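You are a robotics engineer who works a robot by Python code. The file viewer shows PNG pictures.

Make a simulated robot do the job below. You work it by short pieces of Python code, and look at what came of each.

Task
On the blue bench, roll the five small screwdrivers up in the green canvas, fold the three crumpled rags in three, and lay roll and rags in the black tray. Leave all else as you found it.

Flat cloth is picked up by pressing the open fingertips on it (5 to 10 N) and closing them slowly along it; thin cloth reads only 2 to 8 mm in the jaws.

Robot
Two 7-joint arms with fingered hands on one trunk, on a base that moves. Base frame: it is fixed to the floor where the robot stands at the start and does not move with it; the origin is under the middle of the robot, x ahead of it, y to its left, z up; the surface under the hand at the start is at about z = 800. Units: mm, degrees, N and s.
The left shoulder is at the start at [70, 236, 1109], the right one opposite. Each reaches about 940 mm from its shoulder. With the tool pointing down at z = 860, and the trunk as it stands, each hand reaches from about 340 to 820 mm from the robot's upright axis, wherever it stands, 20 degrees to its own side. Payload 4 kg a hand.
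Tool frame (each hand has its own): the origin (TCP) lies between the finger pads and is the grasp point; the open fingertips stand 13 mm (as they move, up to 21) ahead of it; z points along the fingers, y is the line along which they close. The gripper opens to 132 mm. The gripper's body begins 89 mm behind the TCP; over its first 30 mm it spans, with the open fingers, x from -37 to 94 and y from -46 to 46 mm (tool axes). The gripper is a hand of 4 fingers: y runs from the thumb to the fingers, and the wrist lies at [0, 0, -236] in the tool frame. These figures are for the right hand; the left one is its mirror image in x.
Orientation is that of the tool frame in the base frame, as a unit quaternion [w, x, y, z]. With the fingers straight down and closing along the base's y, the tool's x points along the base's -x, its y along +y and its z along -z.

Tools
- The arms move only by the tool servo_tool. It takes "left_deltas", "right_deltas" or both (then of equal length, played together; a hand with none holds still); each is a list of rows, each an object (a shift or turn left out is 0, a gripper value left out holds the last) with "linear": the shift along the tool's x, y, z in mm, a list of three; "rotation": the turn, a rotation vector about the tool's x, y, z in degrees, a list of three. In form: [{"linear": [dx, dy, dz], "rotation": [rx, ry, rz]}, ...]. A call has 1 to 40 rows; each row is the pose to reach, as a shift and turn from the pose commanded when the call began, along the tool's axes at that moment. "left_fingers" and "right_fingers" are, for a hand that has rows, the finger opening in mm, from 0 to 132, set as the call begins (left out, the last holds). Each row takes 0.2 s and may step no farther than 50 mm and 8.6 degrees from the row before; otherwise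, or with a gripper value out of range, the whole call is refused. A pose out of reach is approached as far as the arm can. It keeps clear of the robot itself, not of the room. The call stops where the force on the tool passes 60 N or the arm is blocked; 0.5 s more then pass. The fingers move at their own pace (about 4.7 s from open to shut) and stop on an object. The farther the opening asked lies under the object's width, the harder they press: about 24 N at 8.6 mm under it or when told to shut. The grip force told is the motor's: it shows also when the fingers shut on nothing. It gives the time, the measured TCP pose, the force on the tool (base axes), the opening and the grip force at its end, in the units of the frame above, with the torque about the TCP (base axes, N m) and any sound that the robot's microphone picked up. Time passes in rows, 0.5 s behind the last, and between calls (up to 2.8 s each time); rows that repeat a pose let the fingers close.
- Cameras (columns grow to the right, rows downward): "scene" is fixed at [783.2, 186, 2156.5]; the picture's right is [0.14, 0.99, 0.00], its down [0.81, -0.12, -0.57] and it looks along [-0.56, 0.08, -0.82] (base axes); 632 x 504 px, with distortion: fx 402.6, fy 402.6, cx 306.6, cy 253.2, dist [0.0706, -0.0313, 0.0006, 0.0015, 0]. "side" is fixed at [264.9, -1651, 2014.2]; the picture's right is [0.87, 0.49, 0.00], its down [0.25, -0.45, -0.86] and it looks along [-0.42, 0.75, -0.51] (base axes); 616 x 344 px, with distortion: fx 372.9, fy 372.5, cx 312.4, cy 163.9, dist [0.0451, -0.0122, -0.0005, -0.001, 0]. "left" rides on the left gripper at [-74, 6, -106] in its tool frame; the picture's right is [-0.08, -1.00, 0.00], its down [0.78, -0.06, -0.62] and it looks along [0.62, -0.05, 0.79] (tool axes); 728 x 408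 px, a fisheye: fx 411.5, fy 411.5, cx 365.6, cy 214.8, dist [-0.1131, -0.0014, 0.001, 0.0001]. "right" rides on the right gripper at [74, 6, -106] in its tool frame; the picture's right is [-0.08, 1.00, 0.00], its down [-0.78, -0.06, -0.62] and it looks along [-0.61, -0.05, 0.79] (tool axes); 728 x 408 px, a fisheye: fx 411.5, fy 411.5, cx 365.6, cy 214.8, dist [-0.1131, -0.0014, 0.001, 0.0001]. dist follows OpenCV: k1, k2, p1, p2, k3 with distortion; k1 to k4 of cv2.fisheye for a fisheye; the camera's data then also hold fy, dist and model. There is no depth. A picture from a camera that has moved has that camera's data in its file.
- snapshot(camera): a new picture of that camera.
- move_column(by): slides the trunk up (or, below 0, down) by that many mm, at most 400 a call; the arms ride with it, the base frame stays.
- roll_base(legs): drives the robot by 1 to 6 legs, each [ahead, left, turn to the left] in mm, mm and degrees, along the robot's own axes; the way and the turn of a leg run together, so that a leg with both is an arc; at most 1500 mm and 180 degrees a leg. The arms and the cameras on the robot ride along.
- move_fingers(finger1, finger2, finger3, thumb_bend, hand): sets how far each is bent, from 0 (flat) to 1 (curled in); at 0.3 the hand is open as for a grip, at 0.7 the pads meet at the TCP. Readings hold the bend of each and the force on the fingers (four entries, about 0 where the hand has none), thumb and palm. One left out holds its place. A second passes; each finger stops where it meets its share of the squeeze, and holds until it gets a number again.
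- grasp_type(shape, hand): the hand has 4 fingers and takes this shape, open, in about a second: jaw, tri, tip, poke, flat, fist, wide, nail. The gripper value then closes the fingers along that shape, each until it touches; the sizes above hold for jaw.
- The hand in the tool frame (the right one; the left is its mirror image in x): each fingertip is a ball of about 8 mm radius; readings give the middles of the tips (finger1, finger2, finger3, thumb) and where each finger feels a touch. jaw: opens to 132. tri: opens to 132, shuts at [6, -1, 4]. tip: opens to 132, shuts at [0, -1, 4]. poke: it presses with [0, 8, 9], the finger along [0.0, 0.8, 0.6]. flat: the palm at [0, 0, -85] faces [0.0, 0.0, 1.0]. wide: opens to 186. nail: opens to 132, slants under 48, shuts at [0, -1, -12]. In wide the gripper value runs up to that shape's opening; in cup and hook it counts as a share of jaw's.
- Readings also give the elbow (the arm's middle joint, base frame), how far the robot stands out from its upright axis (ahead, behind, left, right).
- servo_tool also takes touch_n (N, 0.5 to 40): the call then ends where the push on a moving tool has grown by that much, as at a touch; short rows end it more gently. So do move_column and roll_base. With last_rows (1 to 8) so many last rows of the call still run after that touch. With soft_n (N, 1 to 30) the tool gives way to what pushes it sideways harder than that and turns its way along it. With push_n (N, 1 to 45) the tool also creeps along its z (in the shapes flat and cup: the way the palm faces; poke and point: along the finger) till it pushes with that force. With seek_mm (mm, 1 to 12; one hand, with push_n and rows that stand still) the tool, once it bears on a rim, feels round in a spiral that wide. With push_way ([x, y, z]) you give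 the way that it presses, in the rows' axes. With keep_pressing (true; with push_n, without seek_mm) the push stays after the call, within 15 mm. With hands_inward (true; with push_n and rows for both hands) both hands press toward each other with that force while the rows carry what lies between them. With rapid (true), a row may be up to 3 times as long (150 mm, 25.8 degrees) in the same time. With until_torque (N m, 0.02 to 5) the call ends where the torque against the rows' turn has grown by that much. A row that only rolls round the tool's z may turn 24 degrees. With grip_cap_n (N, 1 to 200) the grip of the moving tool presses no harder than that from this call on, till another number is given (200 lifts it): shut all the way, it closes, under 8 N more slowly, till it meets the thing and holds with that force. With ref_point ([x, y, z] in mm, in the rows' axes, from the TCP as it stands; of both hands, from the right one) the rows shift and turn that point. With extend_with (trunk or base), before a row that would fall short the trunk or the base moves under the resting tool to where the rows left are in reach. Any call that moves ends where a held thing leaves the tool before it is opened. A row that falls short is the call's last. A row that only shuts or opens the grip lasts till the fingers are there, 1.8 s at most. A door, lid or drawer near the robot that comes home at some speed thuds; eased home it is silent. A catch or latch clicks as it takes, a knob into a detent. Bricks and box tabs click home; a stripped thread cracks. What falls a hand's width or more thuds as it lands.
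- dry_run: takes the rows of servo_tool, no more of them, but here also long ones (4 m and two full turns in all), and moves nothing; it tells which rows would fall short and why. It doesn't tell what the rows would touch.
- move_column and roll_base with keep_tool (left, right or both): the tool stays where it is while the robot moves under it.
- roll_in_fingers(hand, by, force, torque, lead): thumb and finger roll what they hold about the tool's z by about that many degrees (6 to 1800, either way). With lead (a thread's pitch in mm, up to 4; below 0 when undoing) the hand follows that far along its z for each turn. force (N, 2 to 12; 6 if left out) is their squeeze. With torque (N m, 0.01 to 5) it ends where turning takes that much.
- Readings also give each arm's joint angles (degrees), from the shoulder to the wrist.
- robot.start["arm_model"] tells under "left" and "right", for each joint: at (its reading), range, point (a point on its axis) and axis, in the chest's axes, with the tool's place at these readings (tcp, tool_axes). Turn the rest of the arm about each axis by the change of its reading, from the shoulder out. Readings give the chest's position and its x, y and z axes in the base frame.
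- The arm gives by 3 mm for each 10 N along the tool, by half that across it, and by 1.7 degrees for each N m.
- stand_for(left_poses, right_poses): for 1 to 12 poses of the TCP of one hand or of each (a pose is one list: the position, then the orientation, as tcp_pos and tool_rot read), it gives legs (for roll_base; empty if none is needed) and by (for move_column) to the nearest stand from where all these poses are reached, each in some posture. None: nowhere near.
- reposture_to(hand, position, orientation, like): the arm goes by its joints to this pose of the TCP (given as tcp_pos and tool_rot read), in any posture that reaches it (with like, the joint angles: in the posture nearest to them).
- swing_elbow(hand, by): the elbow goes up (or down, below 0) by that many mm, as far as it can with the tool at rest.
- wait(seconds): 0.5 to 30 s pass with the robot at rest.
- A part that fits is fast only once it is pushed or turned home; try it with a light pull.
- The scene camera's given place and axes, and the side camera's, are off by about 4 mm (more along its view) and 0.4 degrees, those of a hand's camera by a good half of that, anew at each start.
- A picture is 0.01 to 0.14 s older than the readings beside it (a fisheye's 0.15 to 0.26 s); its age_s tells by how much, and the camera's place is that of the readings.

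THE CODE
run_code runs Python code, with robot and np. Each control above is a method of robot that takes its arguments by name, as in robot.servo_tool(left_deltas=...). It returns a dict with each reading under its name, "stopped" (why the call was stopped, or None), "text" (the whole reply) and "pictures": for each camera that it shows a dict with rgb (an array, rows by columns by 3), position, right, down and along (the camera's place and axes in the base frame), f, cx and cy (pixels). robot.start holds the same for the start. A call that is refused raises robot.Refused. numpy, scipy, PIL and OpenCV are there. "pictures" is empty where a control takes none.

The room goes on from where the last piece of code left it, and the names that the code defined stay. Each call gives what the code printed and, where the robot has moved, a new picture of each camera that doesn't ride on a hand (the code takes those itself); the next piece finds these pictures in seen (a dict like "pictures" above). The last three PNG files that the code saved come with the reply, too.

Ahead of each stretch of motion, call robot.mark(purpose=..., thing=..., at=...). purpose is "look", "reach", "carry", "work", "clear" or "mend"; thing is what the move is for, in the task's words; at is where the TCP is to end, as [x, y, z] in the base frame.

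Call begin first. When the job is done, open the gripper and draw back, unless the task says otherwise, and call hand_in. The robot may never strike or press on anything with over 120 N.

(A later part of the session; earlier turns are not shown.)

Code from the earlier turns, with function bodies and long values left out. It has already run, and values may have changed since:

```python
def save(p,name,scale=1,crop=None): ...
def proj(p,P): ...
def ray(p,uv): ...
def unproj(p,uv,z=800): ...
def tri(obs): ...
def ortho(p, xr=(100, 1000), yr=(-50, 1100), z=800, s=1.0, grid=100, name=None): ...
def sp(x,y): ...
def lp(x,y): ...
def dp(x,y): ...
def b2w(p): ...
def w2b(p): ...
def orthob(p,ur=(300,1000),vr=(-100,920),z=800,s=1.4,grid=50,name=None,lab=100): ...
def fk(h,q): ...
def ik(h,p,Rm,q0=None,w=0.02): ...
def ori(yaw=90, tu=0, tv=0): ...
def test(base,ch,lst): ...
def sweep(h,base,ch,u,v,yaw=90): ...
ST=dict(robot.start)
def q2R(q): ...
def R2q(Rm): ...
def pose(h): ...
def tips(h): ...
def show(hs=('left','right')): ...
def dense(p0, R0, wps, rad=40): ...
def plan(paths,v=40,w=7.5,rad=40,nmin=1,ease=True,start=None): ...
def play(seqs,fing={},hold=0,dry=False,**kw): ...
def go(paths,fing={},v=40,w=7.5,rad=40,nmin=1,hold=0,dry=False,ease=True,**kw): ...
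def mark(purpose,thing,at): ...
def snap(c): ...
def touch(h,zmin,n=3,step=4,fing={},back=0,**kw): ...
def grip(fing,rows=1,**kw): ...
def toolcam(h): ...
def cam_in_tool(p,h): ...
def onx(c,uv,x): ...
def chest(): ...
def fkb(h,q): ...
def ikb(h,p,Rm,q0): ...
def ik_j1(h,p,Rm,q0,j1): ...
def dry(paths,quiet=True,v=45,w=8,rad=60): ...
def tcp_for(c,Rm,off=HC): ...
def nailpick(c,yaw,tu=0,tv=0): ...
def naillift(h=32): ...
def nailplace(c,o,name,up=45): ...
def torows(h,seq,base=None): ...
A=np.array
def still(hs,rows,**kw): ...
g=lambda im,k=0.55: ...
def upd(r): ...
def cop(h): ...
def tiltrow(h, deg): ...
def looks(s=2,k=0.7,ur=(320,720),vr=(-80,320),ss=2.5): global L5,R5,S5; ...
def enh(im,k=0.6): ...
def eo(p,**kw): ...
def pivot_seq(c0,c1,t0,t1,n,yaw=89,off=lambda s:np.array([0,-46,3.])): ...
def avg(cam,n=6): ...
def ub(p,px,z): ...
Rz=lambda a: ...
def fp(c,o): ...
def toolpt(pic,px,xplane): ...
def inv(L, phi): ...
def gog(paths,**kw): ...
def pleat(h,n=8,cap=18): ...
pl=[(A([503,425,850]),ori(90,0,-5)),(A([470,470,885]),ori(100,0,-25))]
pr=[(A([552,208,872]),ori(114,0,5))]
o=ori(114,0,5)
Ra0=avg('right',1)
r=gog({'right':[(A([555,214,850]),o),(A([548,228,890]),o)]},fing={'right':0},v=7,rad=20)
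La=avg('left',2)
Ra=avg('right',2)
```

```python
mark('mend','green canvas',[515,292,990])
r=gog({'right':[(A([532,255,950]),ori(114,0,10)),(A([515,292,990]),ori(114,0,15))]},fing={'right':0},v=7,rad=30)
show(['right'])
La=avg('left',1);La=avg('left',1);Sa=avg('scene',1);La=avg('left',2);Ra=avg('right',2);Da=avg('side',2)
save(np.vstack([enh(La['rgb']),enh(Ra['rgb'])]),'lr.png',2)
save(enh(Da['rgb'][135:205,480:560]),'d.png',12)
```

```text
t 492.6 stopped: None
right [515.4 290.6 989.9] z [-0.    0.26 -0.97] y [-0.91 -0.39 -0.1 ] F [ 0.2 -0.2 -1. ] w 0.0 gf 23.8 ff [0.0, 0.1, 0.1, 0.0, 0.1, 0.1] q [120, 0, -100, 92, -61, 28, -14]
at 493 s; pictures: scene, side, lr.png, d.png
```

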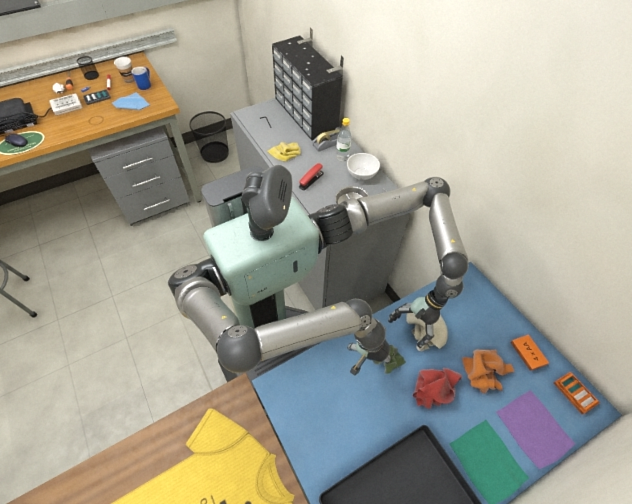

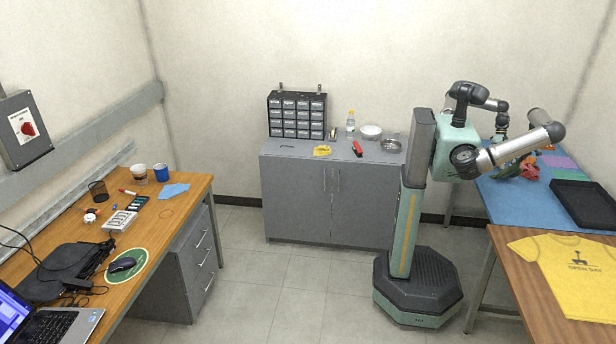

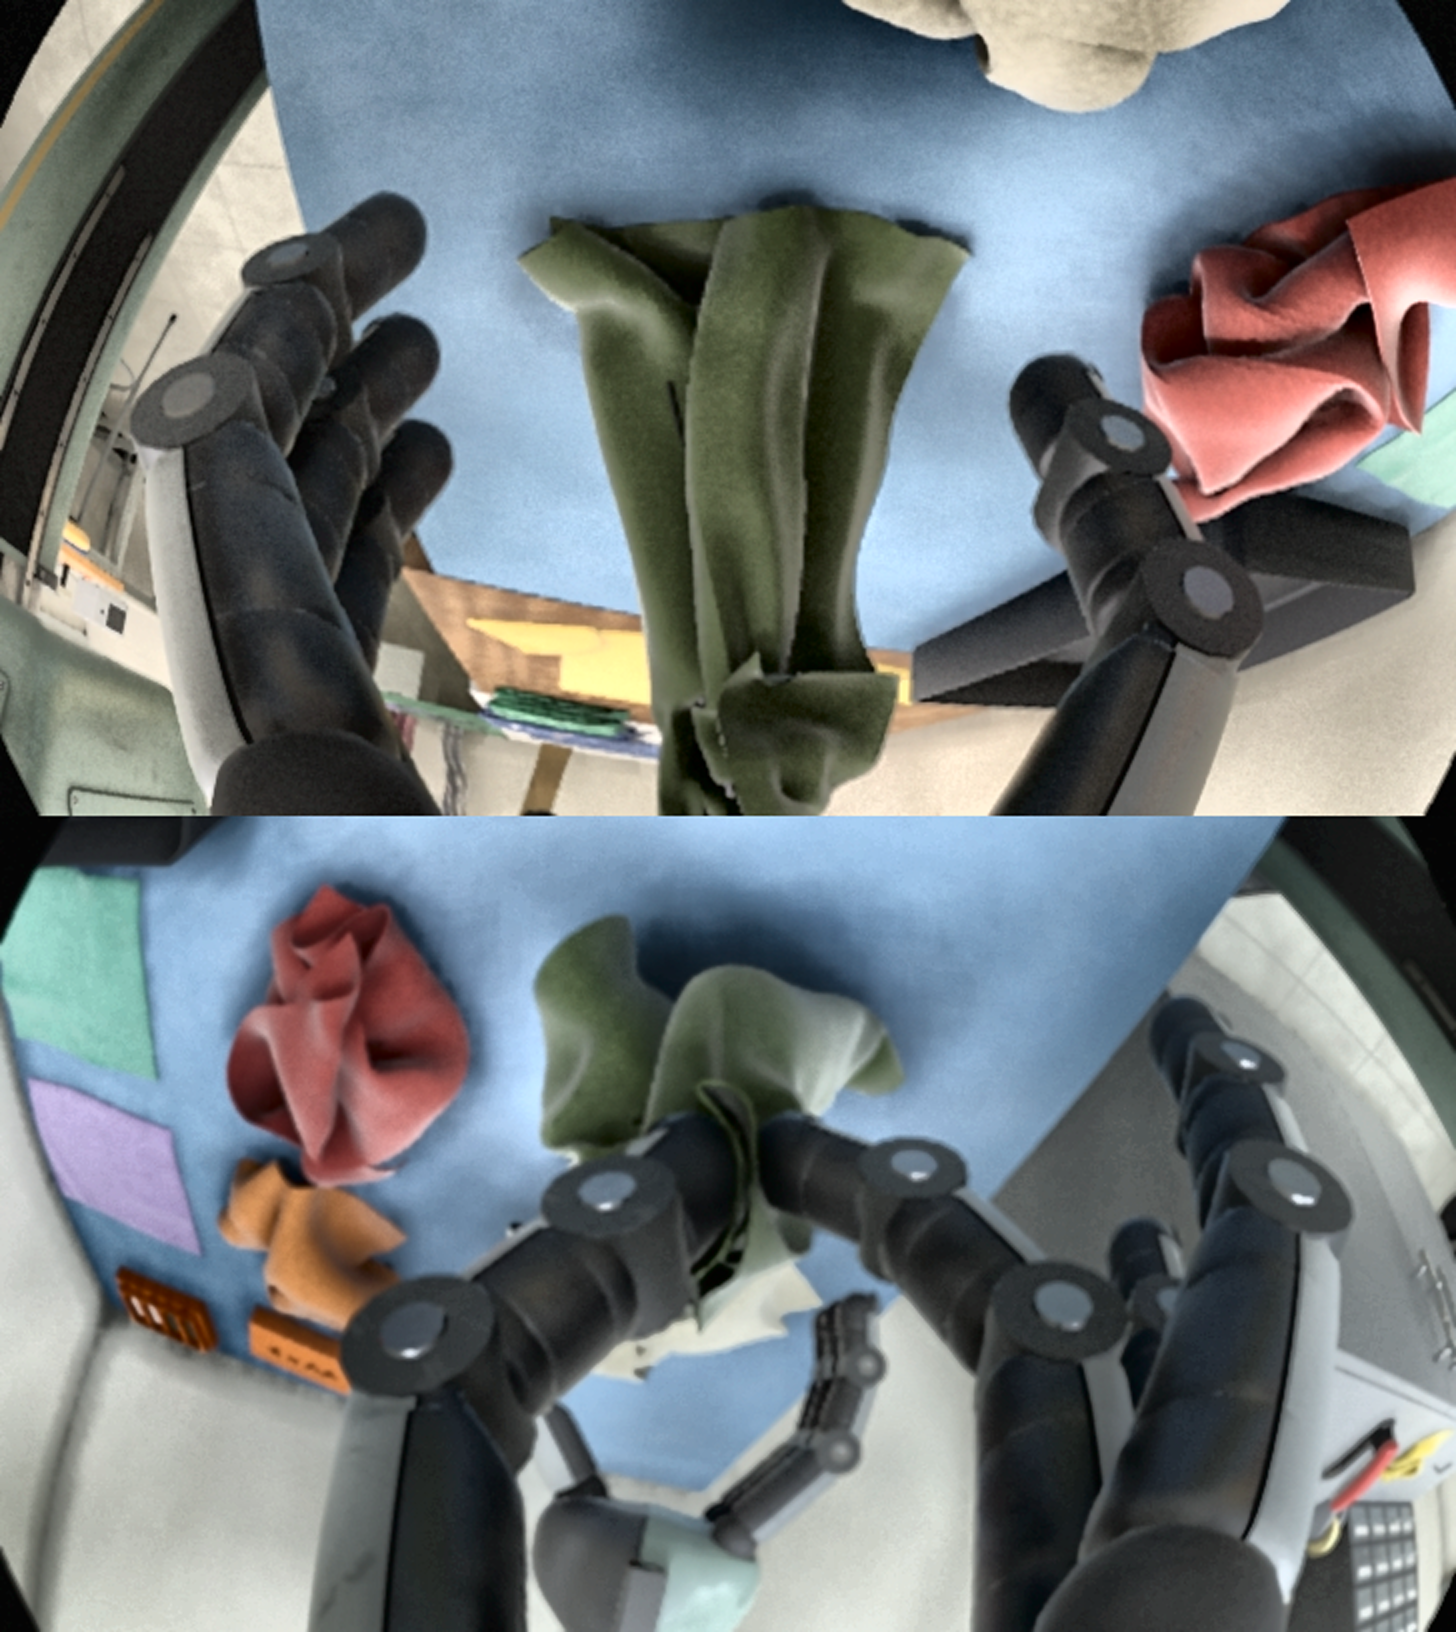

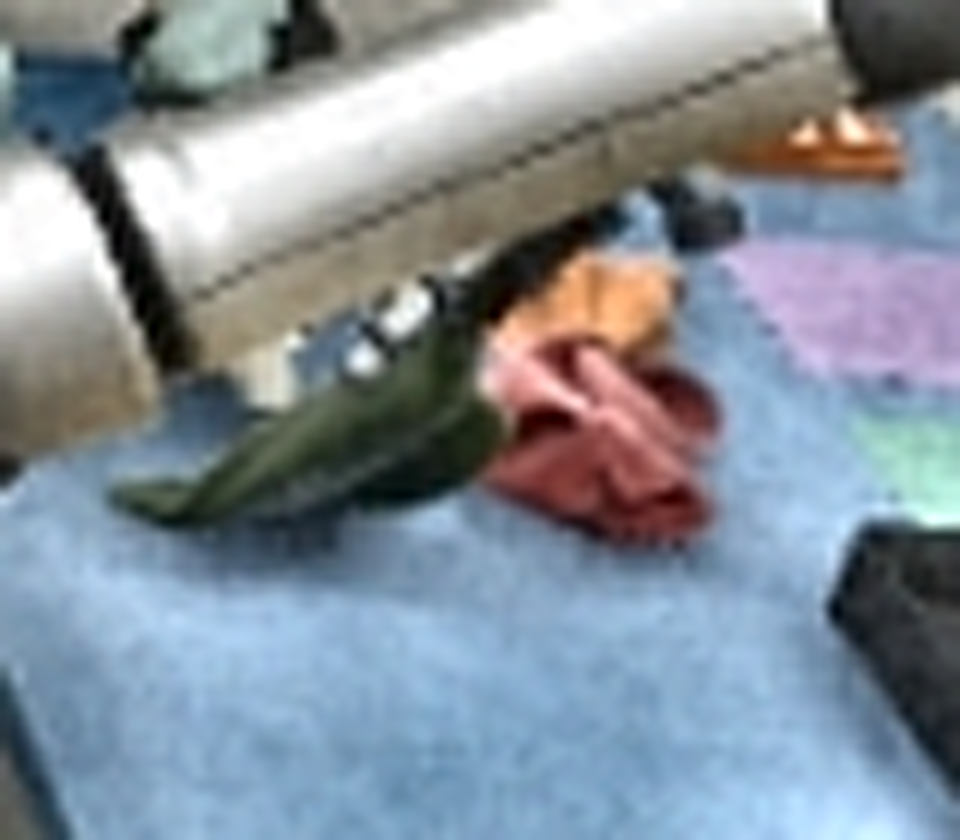

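```python
r=gog({'right':[(A([503,318,1038]),ori(114,0,18))]},fing={'right':0},v=5)
show(['right'])
La=avg('left',1);La=avg('left',1);Sa=avg('scene',1);La=avg('left',2);Ra=avg('right',2);Da=avg('side',2)
save(np.vstack([enh(La['rgb']),enh(Ra['rgb'])]),'lr.png',2)
save(enh(Da['rgb'][135:205,480:560]),'d.png',12)
```

```text
t 495.8 stopped: None
right [ 502.7  318.2 1037.4] z [ 0.    0.31 -0.95] y [-0.91 -0.39 -0.13] F [-0.3 -0.7 -0.2] w 0.0 gf 23.5 ff [0.1, 0.1, 0.1, 0.0, 0.0, 0.1] q [124, -1, -97, 90, -61, 31, -12]
at 497 s; pictures: scene, side, lr.png, d.png
```

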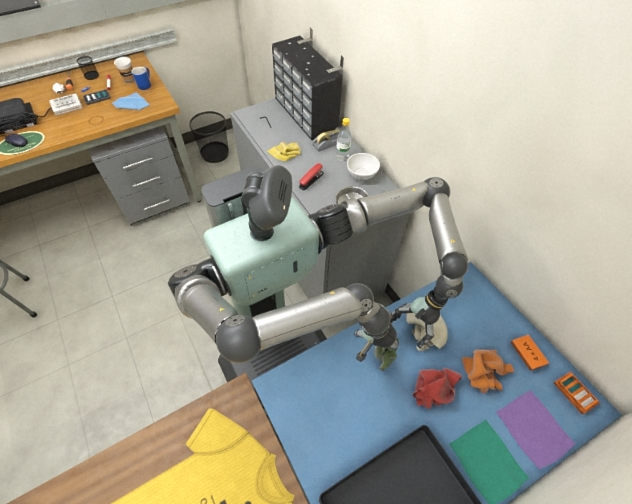

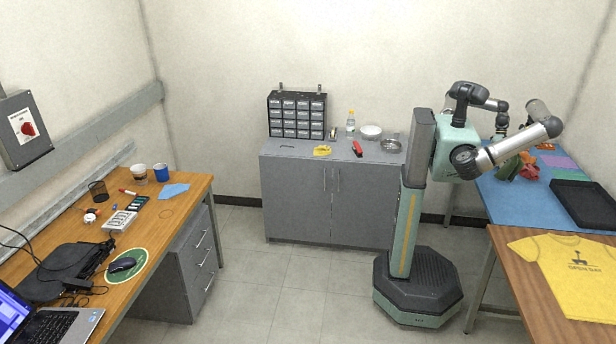

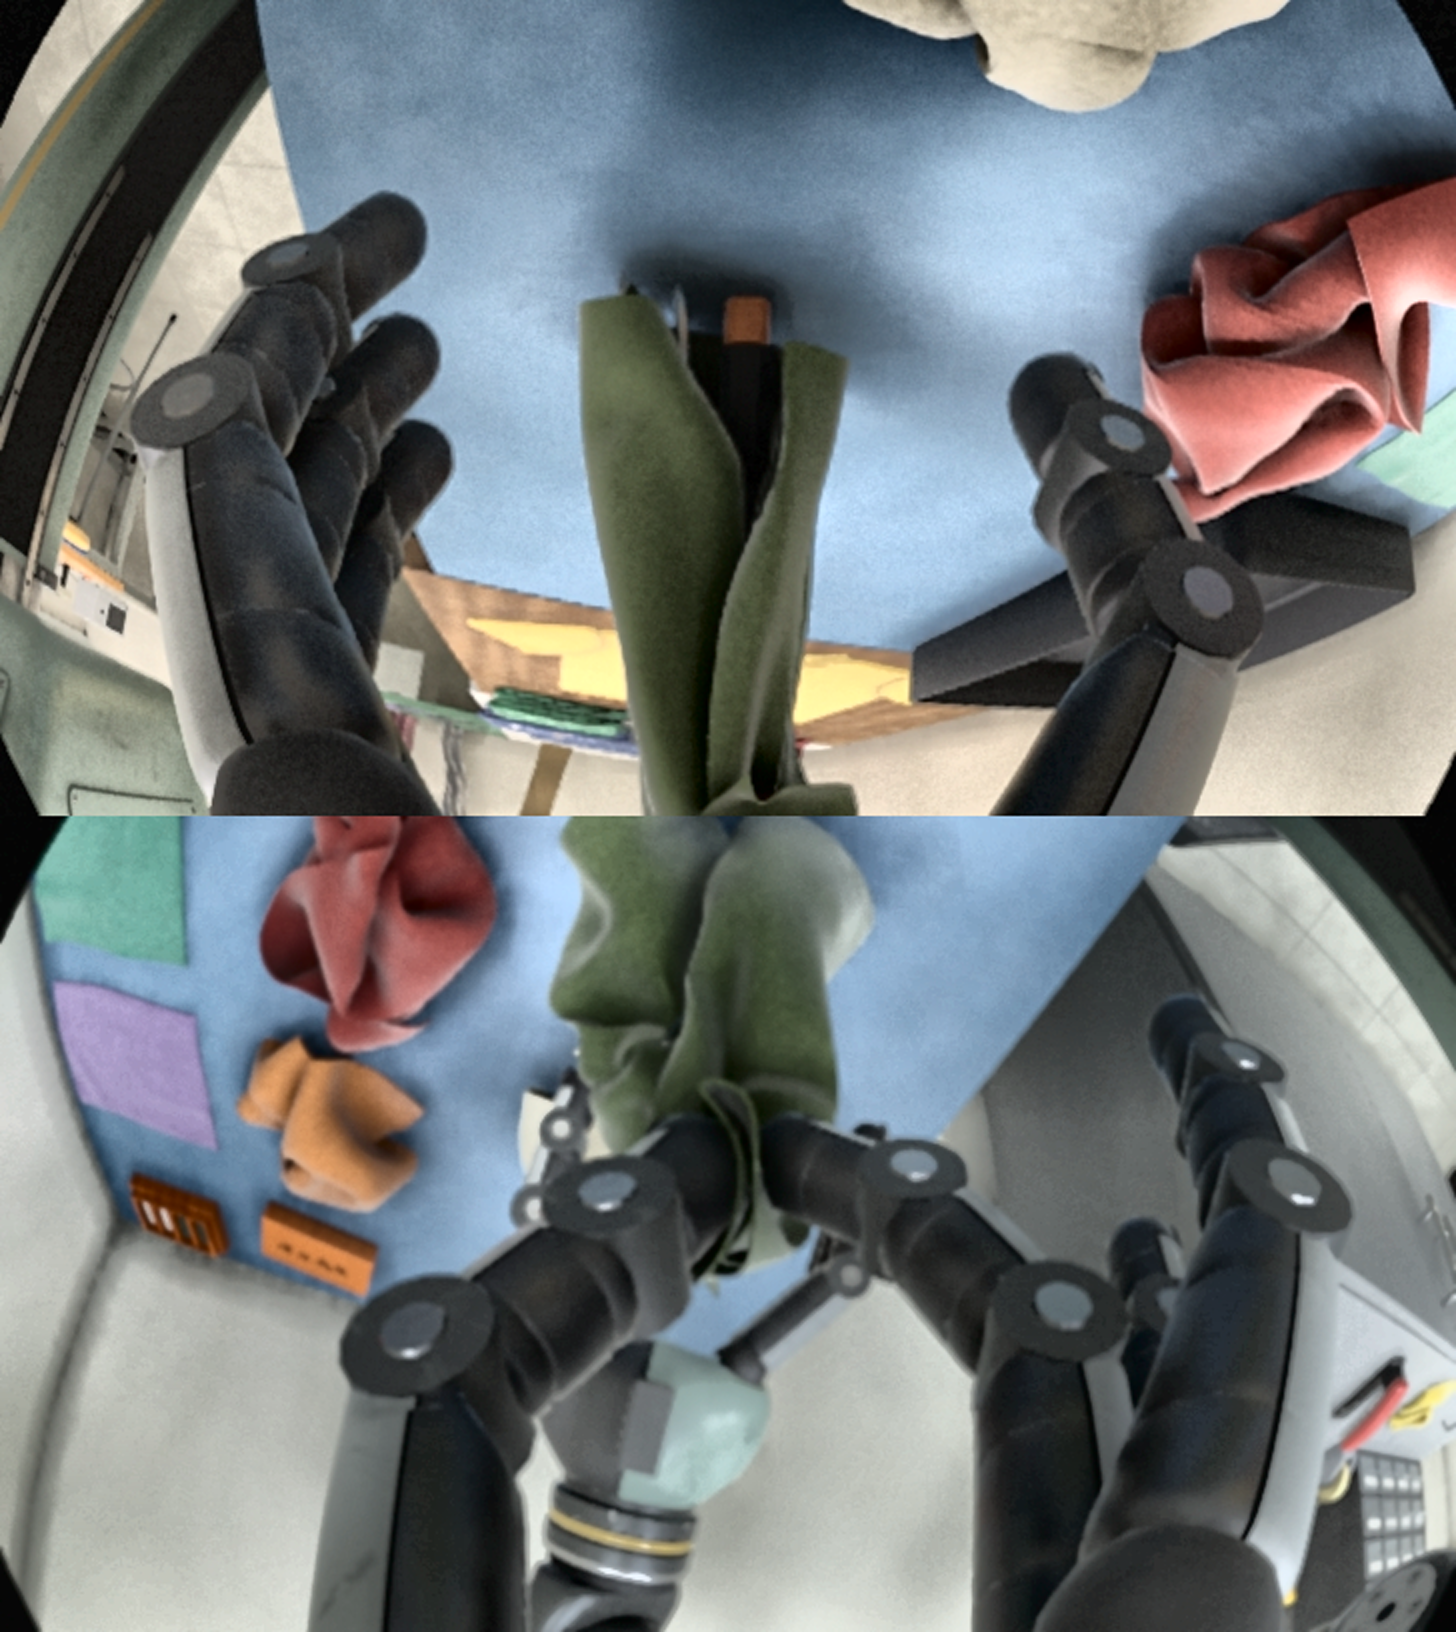

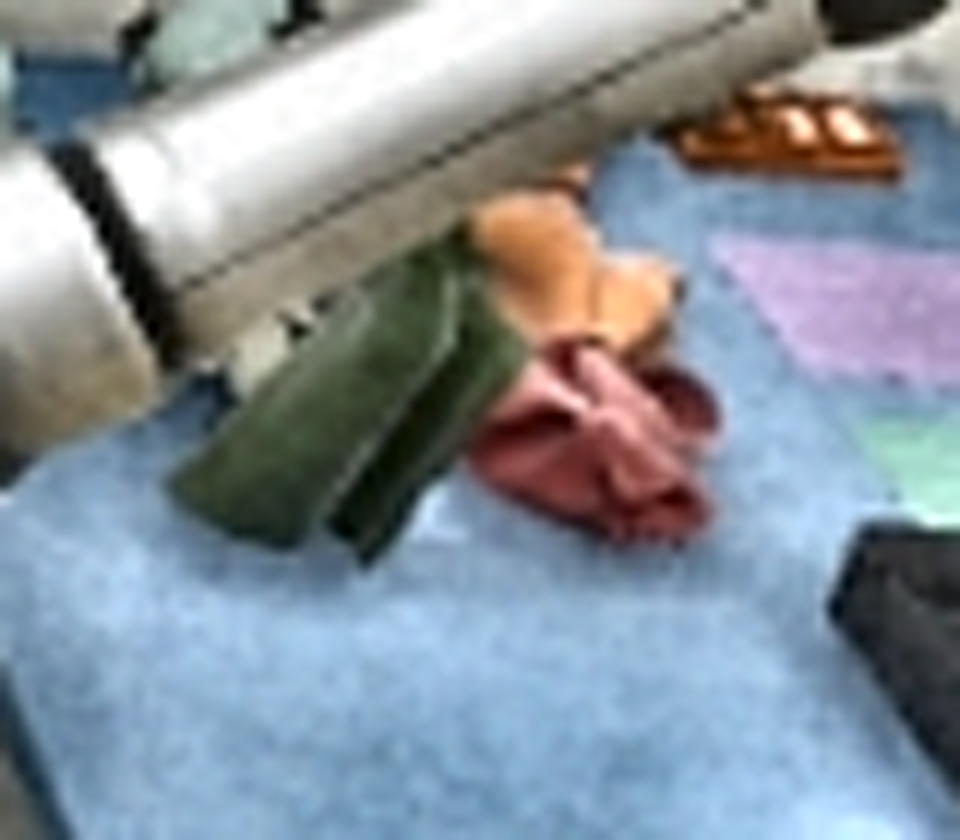

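```python
mark('mend','green canvas',[505,170,1030])
r=gog({'right':[(A([502,260,1042]),ori(110,0,18)),(A([505,170,1028]),ori(104,0,18))]},fing={'right':0},v=7,rad=40)
show(['right']); print([l for l in ST['text'].split('\n') if 'sound' in l or 'hear' in l])
La=avg('left',1);La=avg('left',1);Sa=avg('scene',1);La=avg('left',2);Ra=avg('right',2);Da=avg('side',2)
save(np.vstack([enh(La['rgb']),enh(Ra['rgb'])]),'lr.png',2)
save(enh(Da['rgb'][135:215,480:560]),'d.png',12)
```

```text
t 501.7 stopped: None
right [ 505.1  169.9 1028.4] z [-0.    0.31 -0.95] y [-0.97 -0.24 -0.08] F [-0.4 -0.6  0.1] w 0.0 gf 24.0 ff [0.0, 0.0, 0.0, 0.1, 0.0, 0.0] q [122, 22, -97, 110, -64, 29, -7]
[]
at 502 s; pictures: scene, side, lr.png, d.png
```

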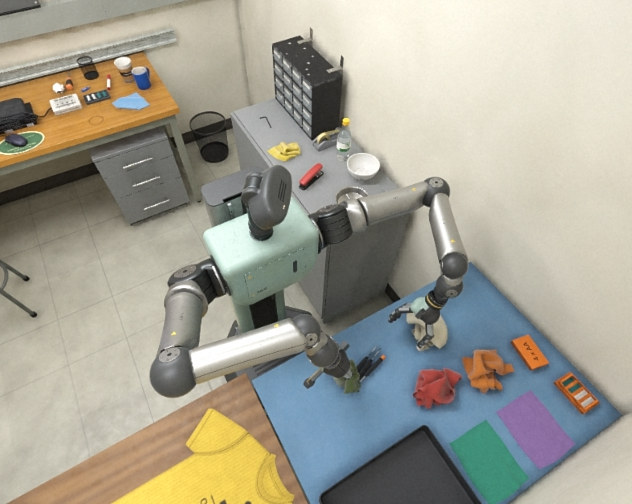

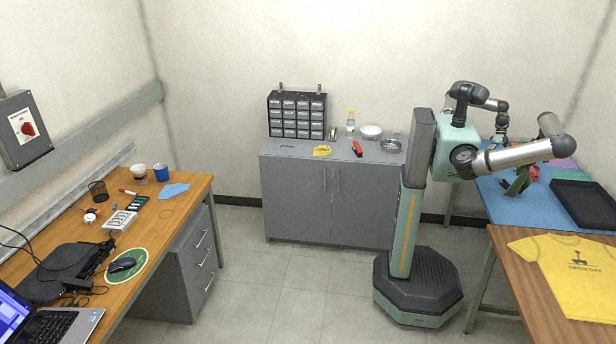

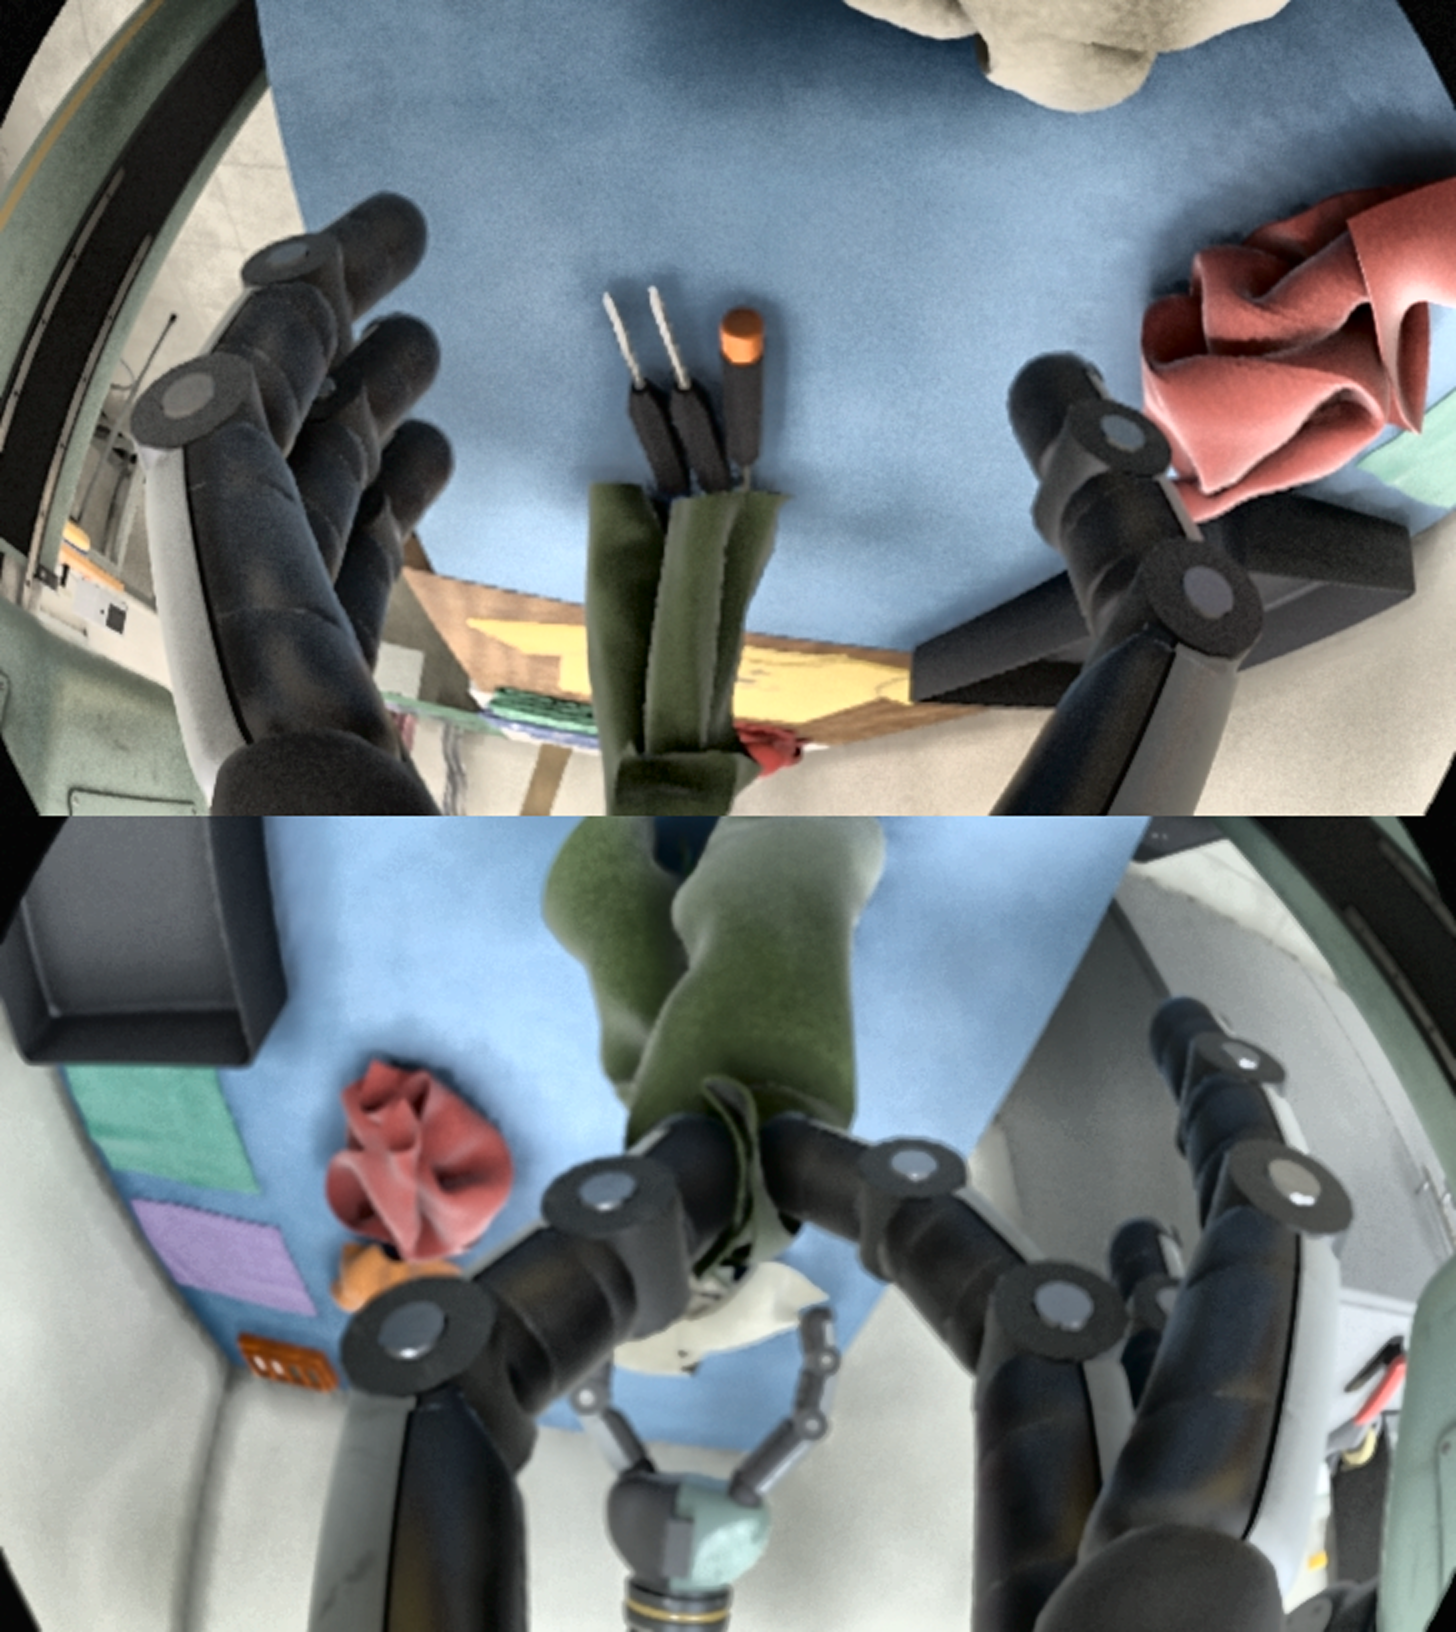

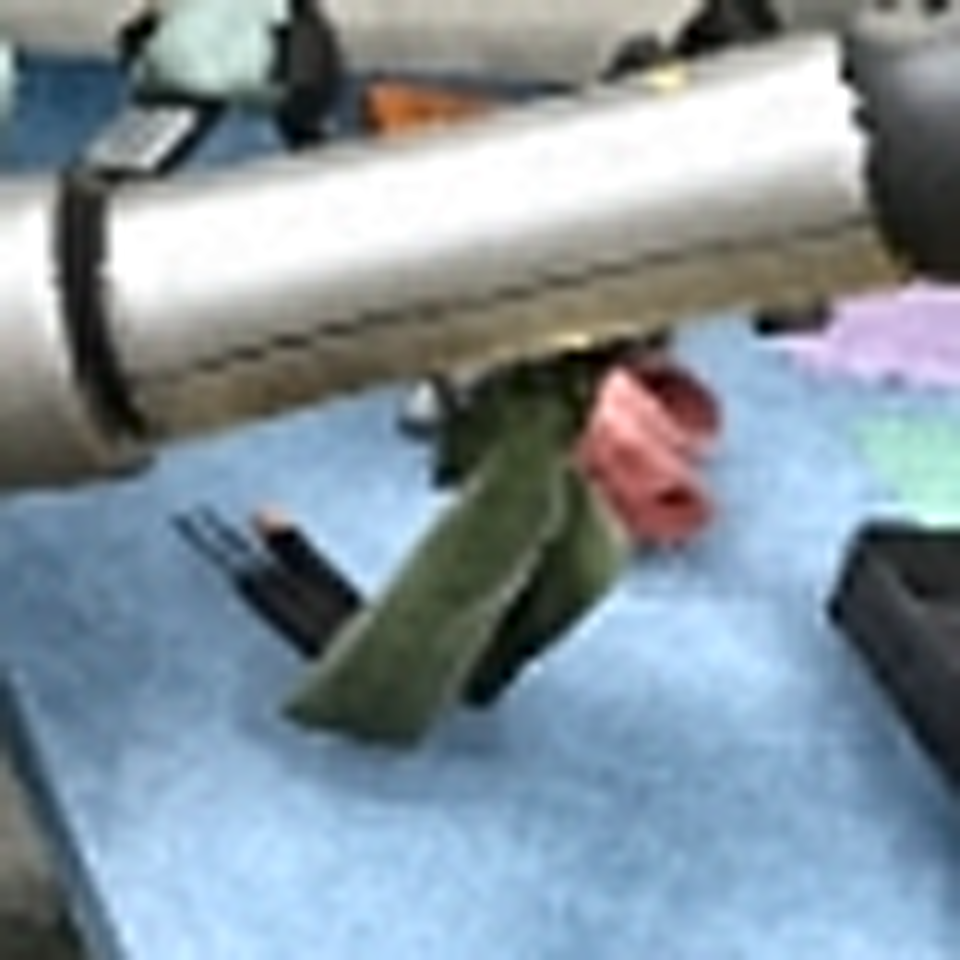

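```python
r=gog({'right':[(A([500,90,1050]),ori(98,0,15))]},fing={'right':0},v=10)
show(['right'])
La=avg('left',1);La=avg('left',1);Sa=avg('scene',1);La=avg('left',3);Ra=avg('right',2);Da=avg('side',4);Sa=avg('scene',4)
save(np.vstack([enh(La['rgb']),enh(Ra['rgb'])]),'lr.png',2)
save(enh(Da['rgb'][135:225,480:570]),'d.png',11)
save(enh(Sa['rgb'][320:420,290:410]),'a.png',10)
```

```text
t 504.0 stopped: None
right [ 499.1   90.2 1050.5] z [-0.    0.26 -0.97] y [-0.99 -0.13 -0.03] F [-0.3 -0.5 -0.2] w 0.0 gf 24.2 ff [0.1, 0.0, 0.0, 0.0, 0.0, 0.0] q [126, 32, -97, 115, -71, 34, -7]
at 504 s; pictures: scene, side, lr.png, d.png, a.png
```

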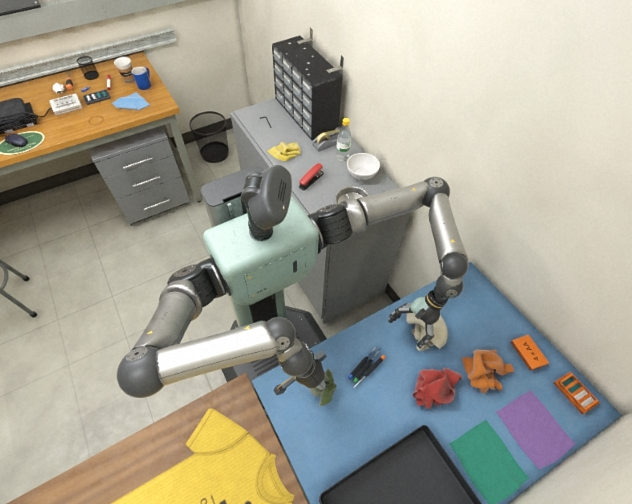

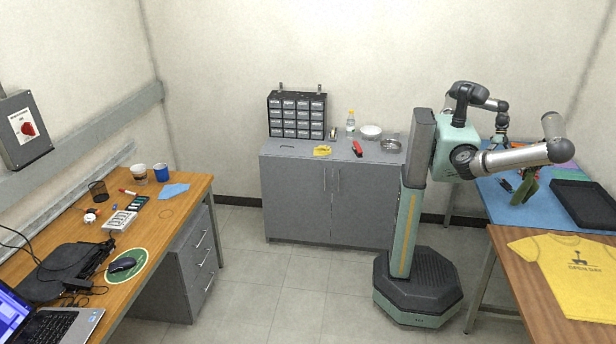

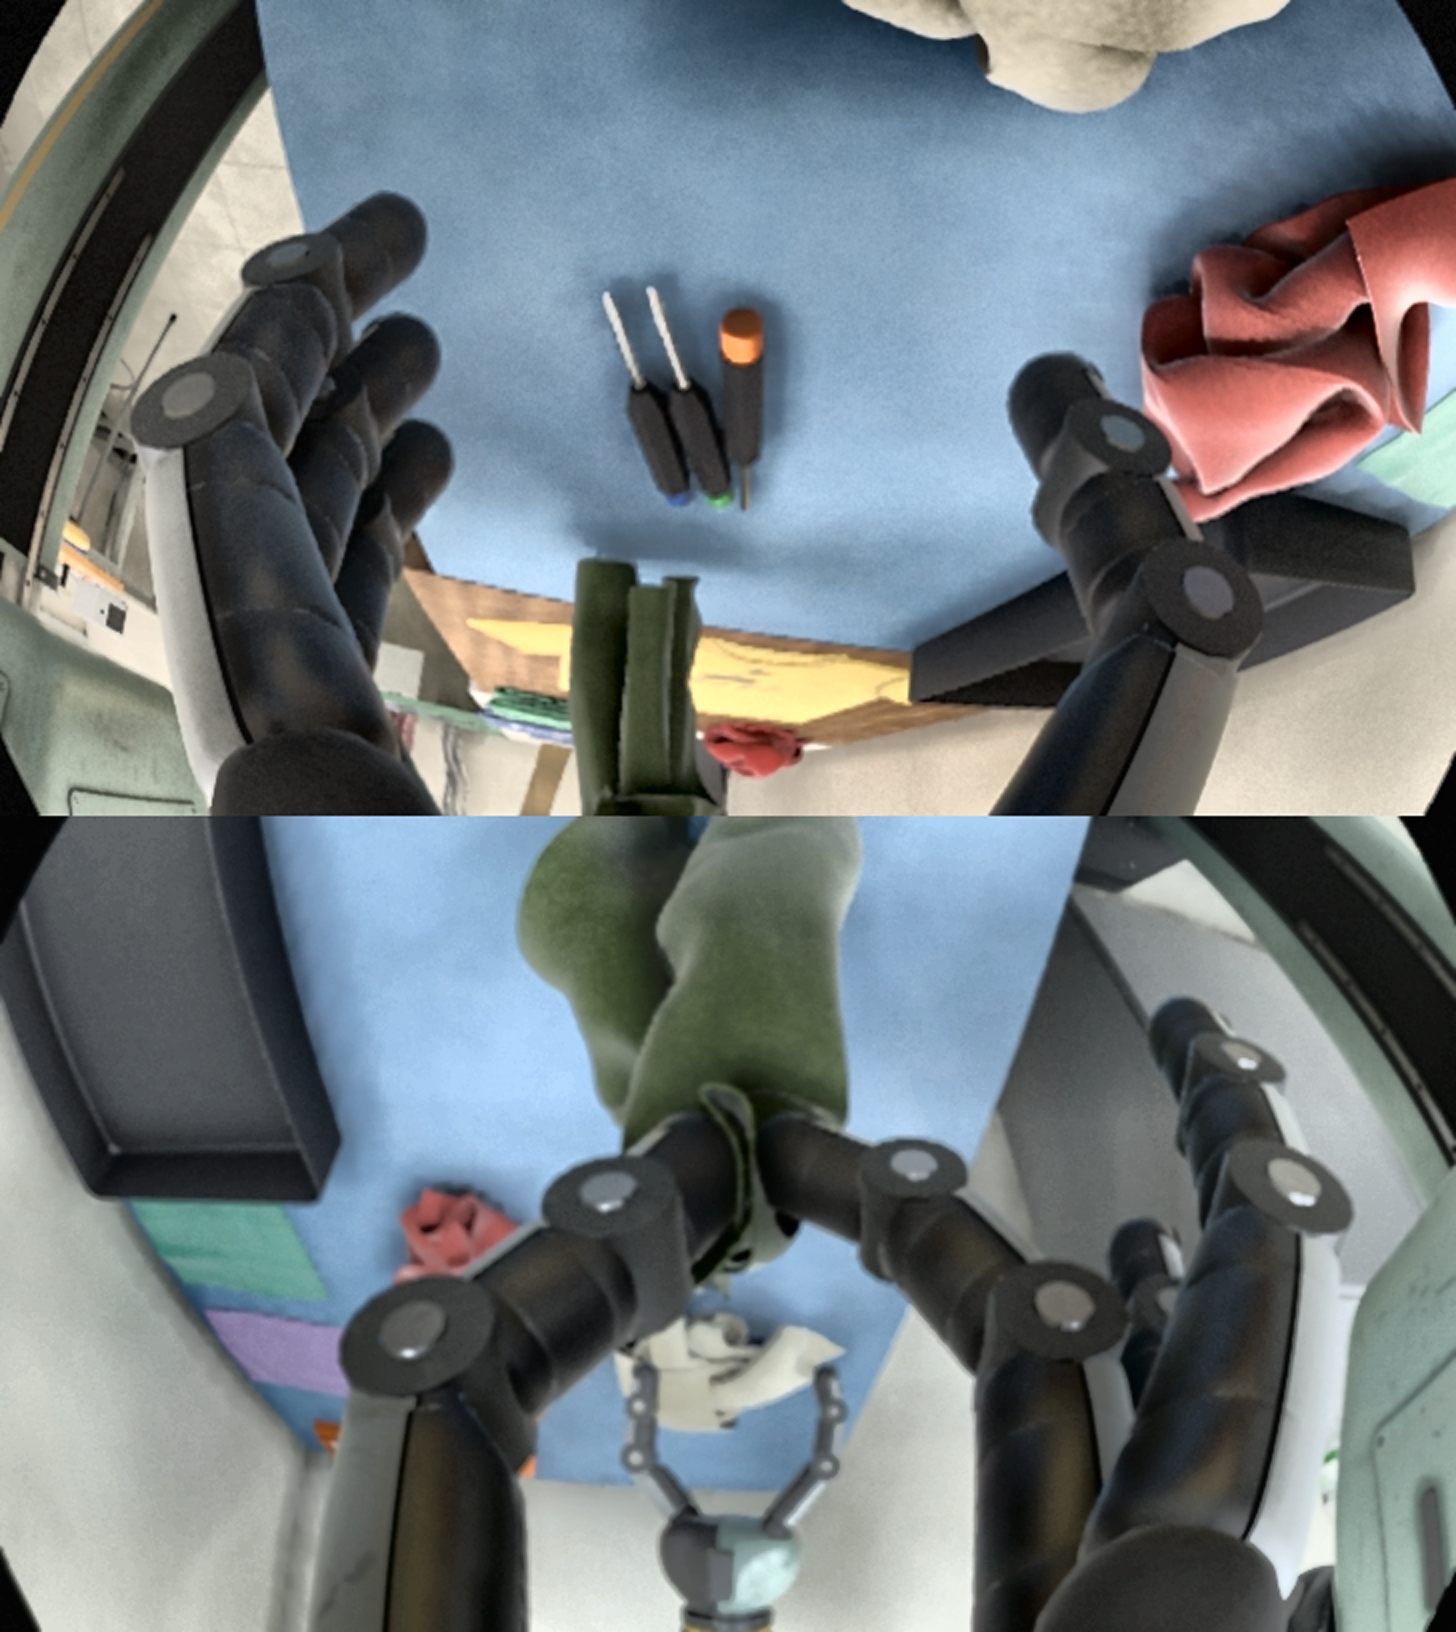

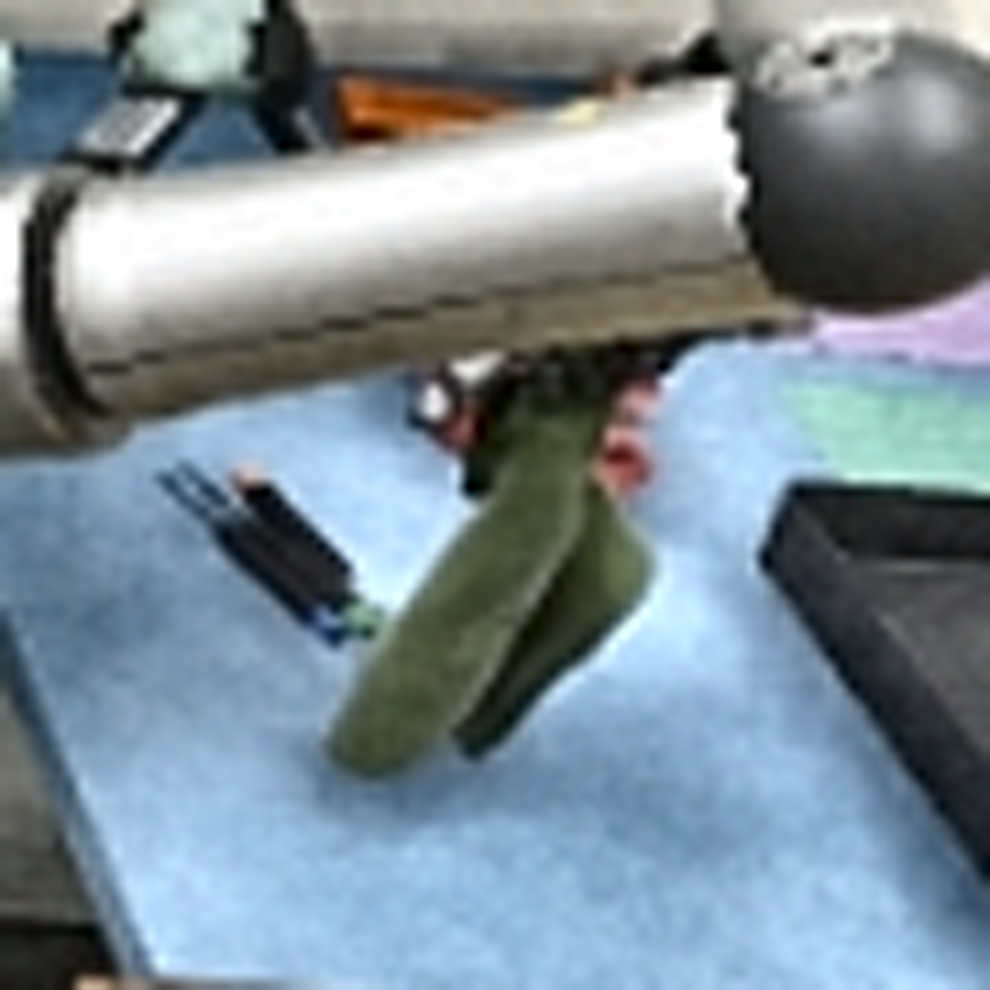

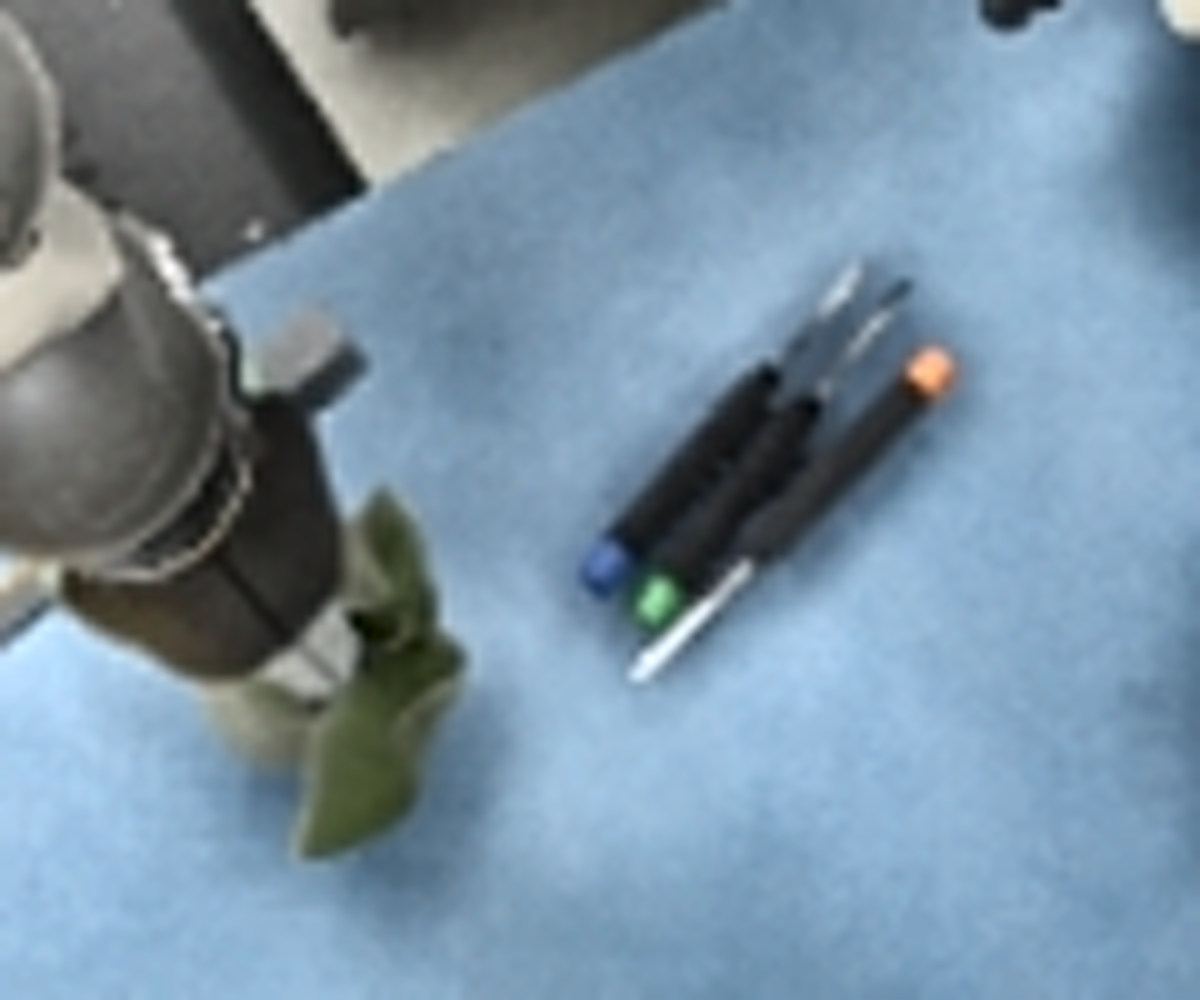

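```python
mark('mend','screwdrivers',[490,215,950])
pl=[(A([485,330,930]),ori(92,0,-45)),(A([490,225,955]),ori(90,0,-60))]
pr=[(A([500,80,1085]),ori(98,0,15))]
print(dry({'left':pl,'right':pr}))
r=gog({'left':pl,'right':pr},fing={'left':100,'right':0},v=18,rad=40)
show(['left','right'])
La=avg('left',1);La=avg('left',3);Da=avg('side',3)
save(enh(La['rgb'])[::-1,::-1],'l.png',2.2)
save(enh(Da['rgb'][135:225,480:570]),'d.png',11)
```

```text
(6, 'every row is in reach')
t 508.0 stopped: None
left [489.6 224.1 954.9] z [ 0.   -0.87 -0.5 ] y [-1. -0. -0.] F [ 2.2  0.7 -1.2] w 100.3 gf 0.1 ff [0.0, 0.0, 0.0, 0.0, 0.1, 0.0] q [109, 70, -119, 127, -24, 30, -21]
right [ 500.    79.9 1085.1] z [-0.    0.26 -0.97] y [-0.99 -0.14 -0.03] F [-0.2 -0.5 -0.4] w 0.0 gf 23.5 ff [0.1, 0.0, 0.1, 0.0, 0.1, 0.0] q [133, 32, -100, 113, -70, 40, -8]
at 509 s; pictures: scene, side, l.png, d.png
```

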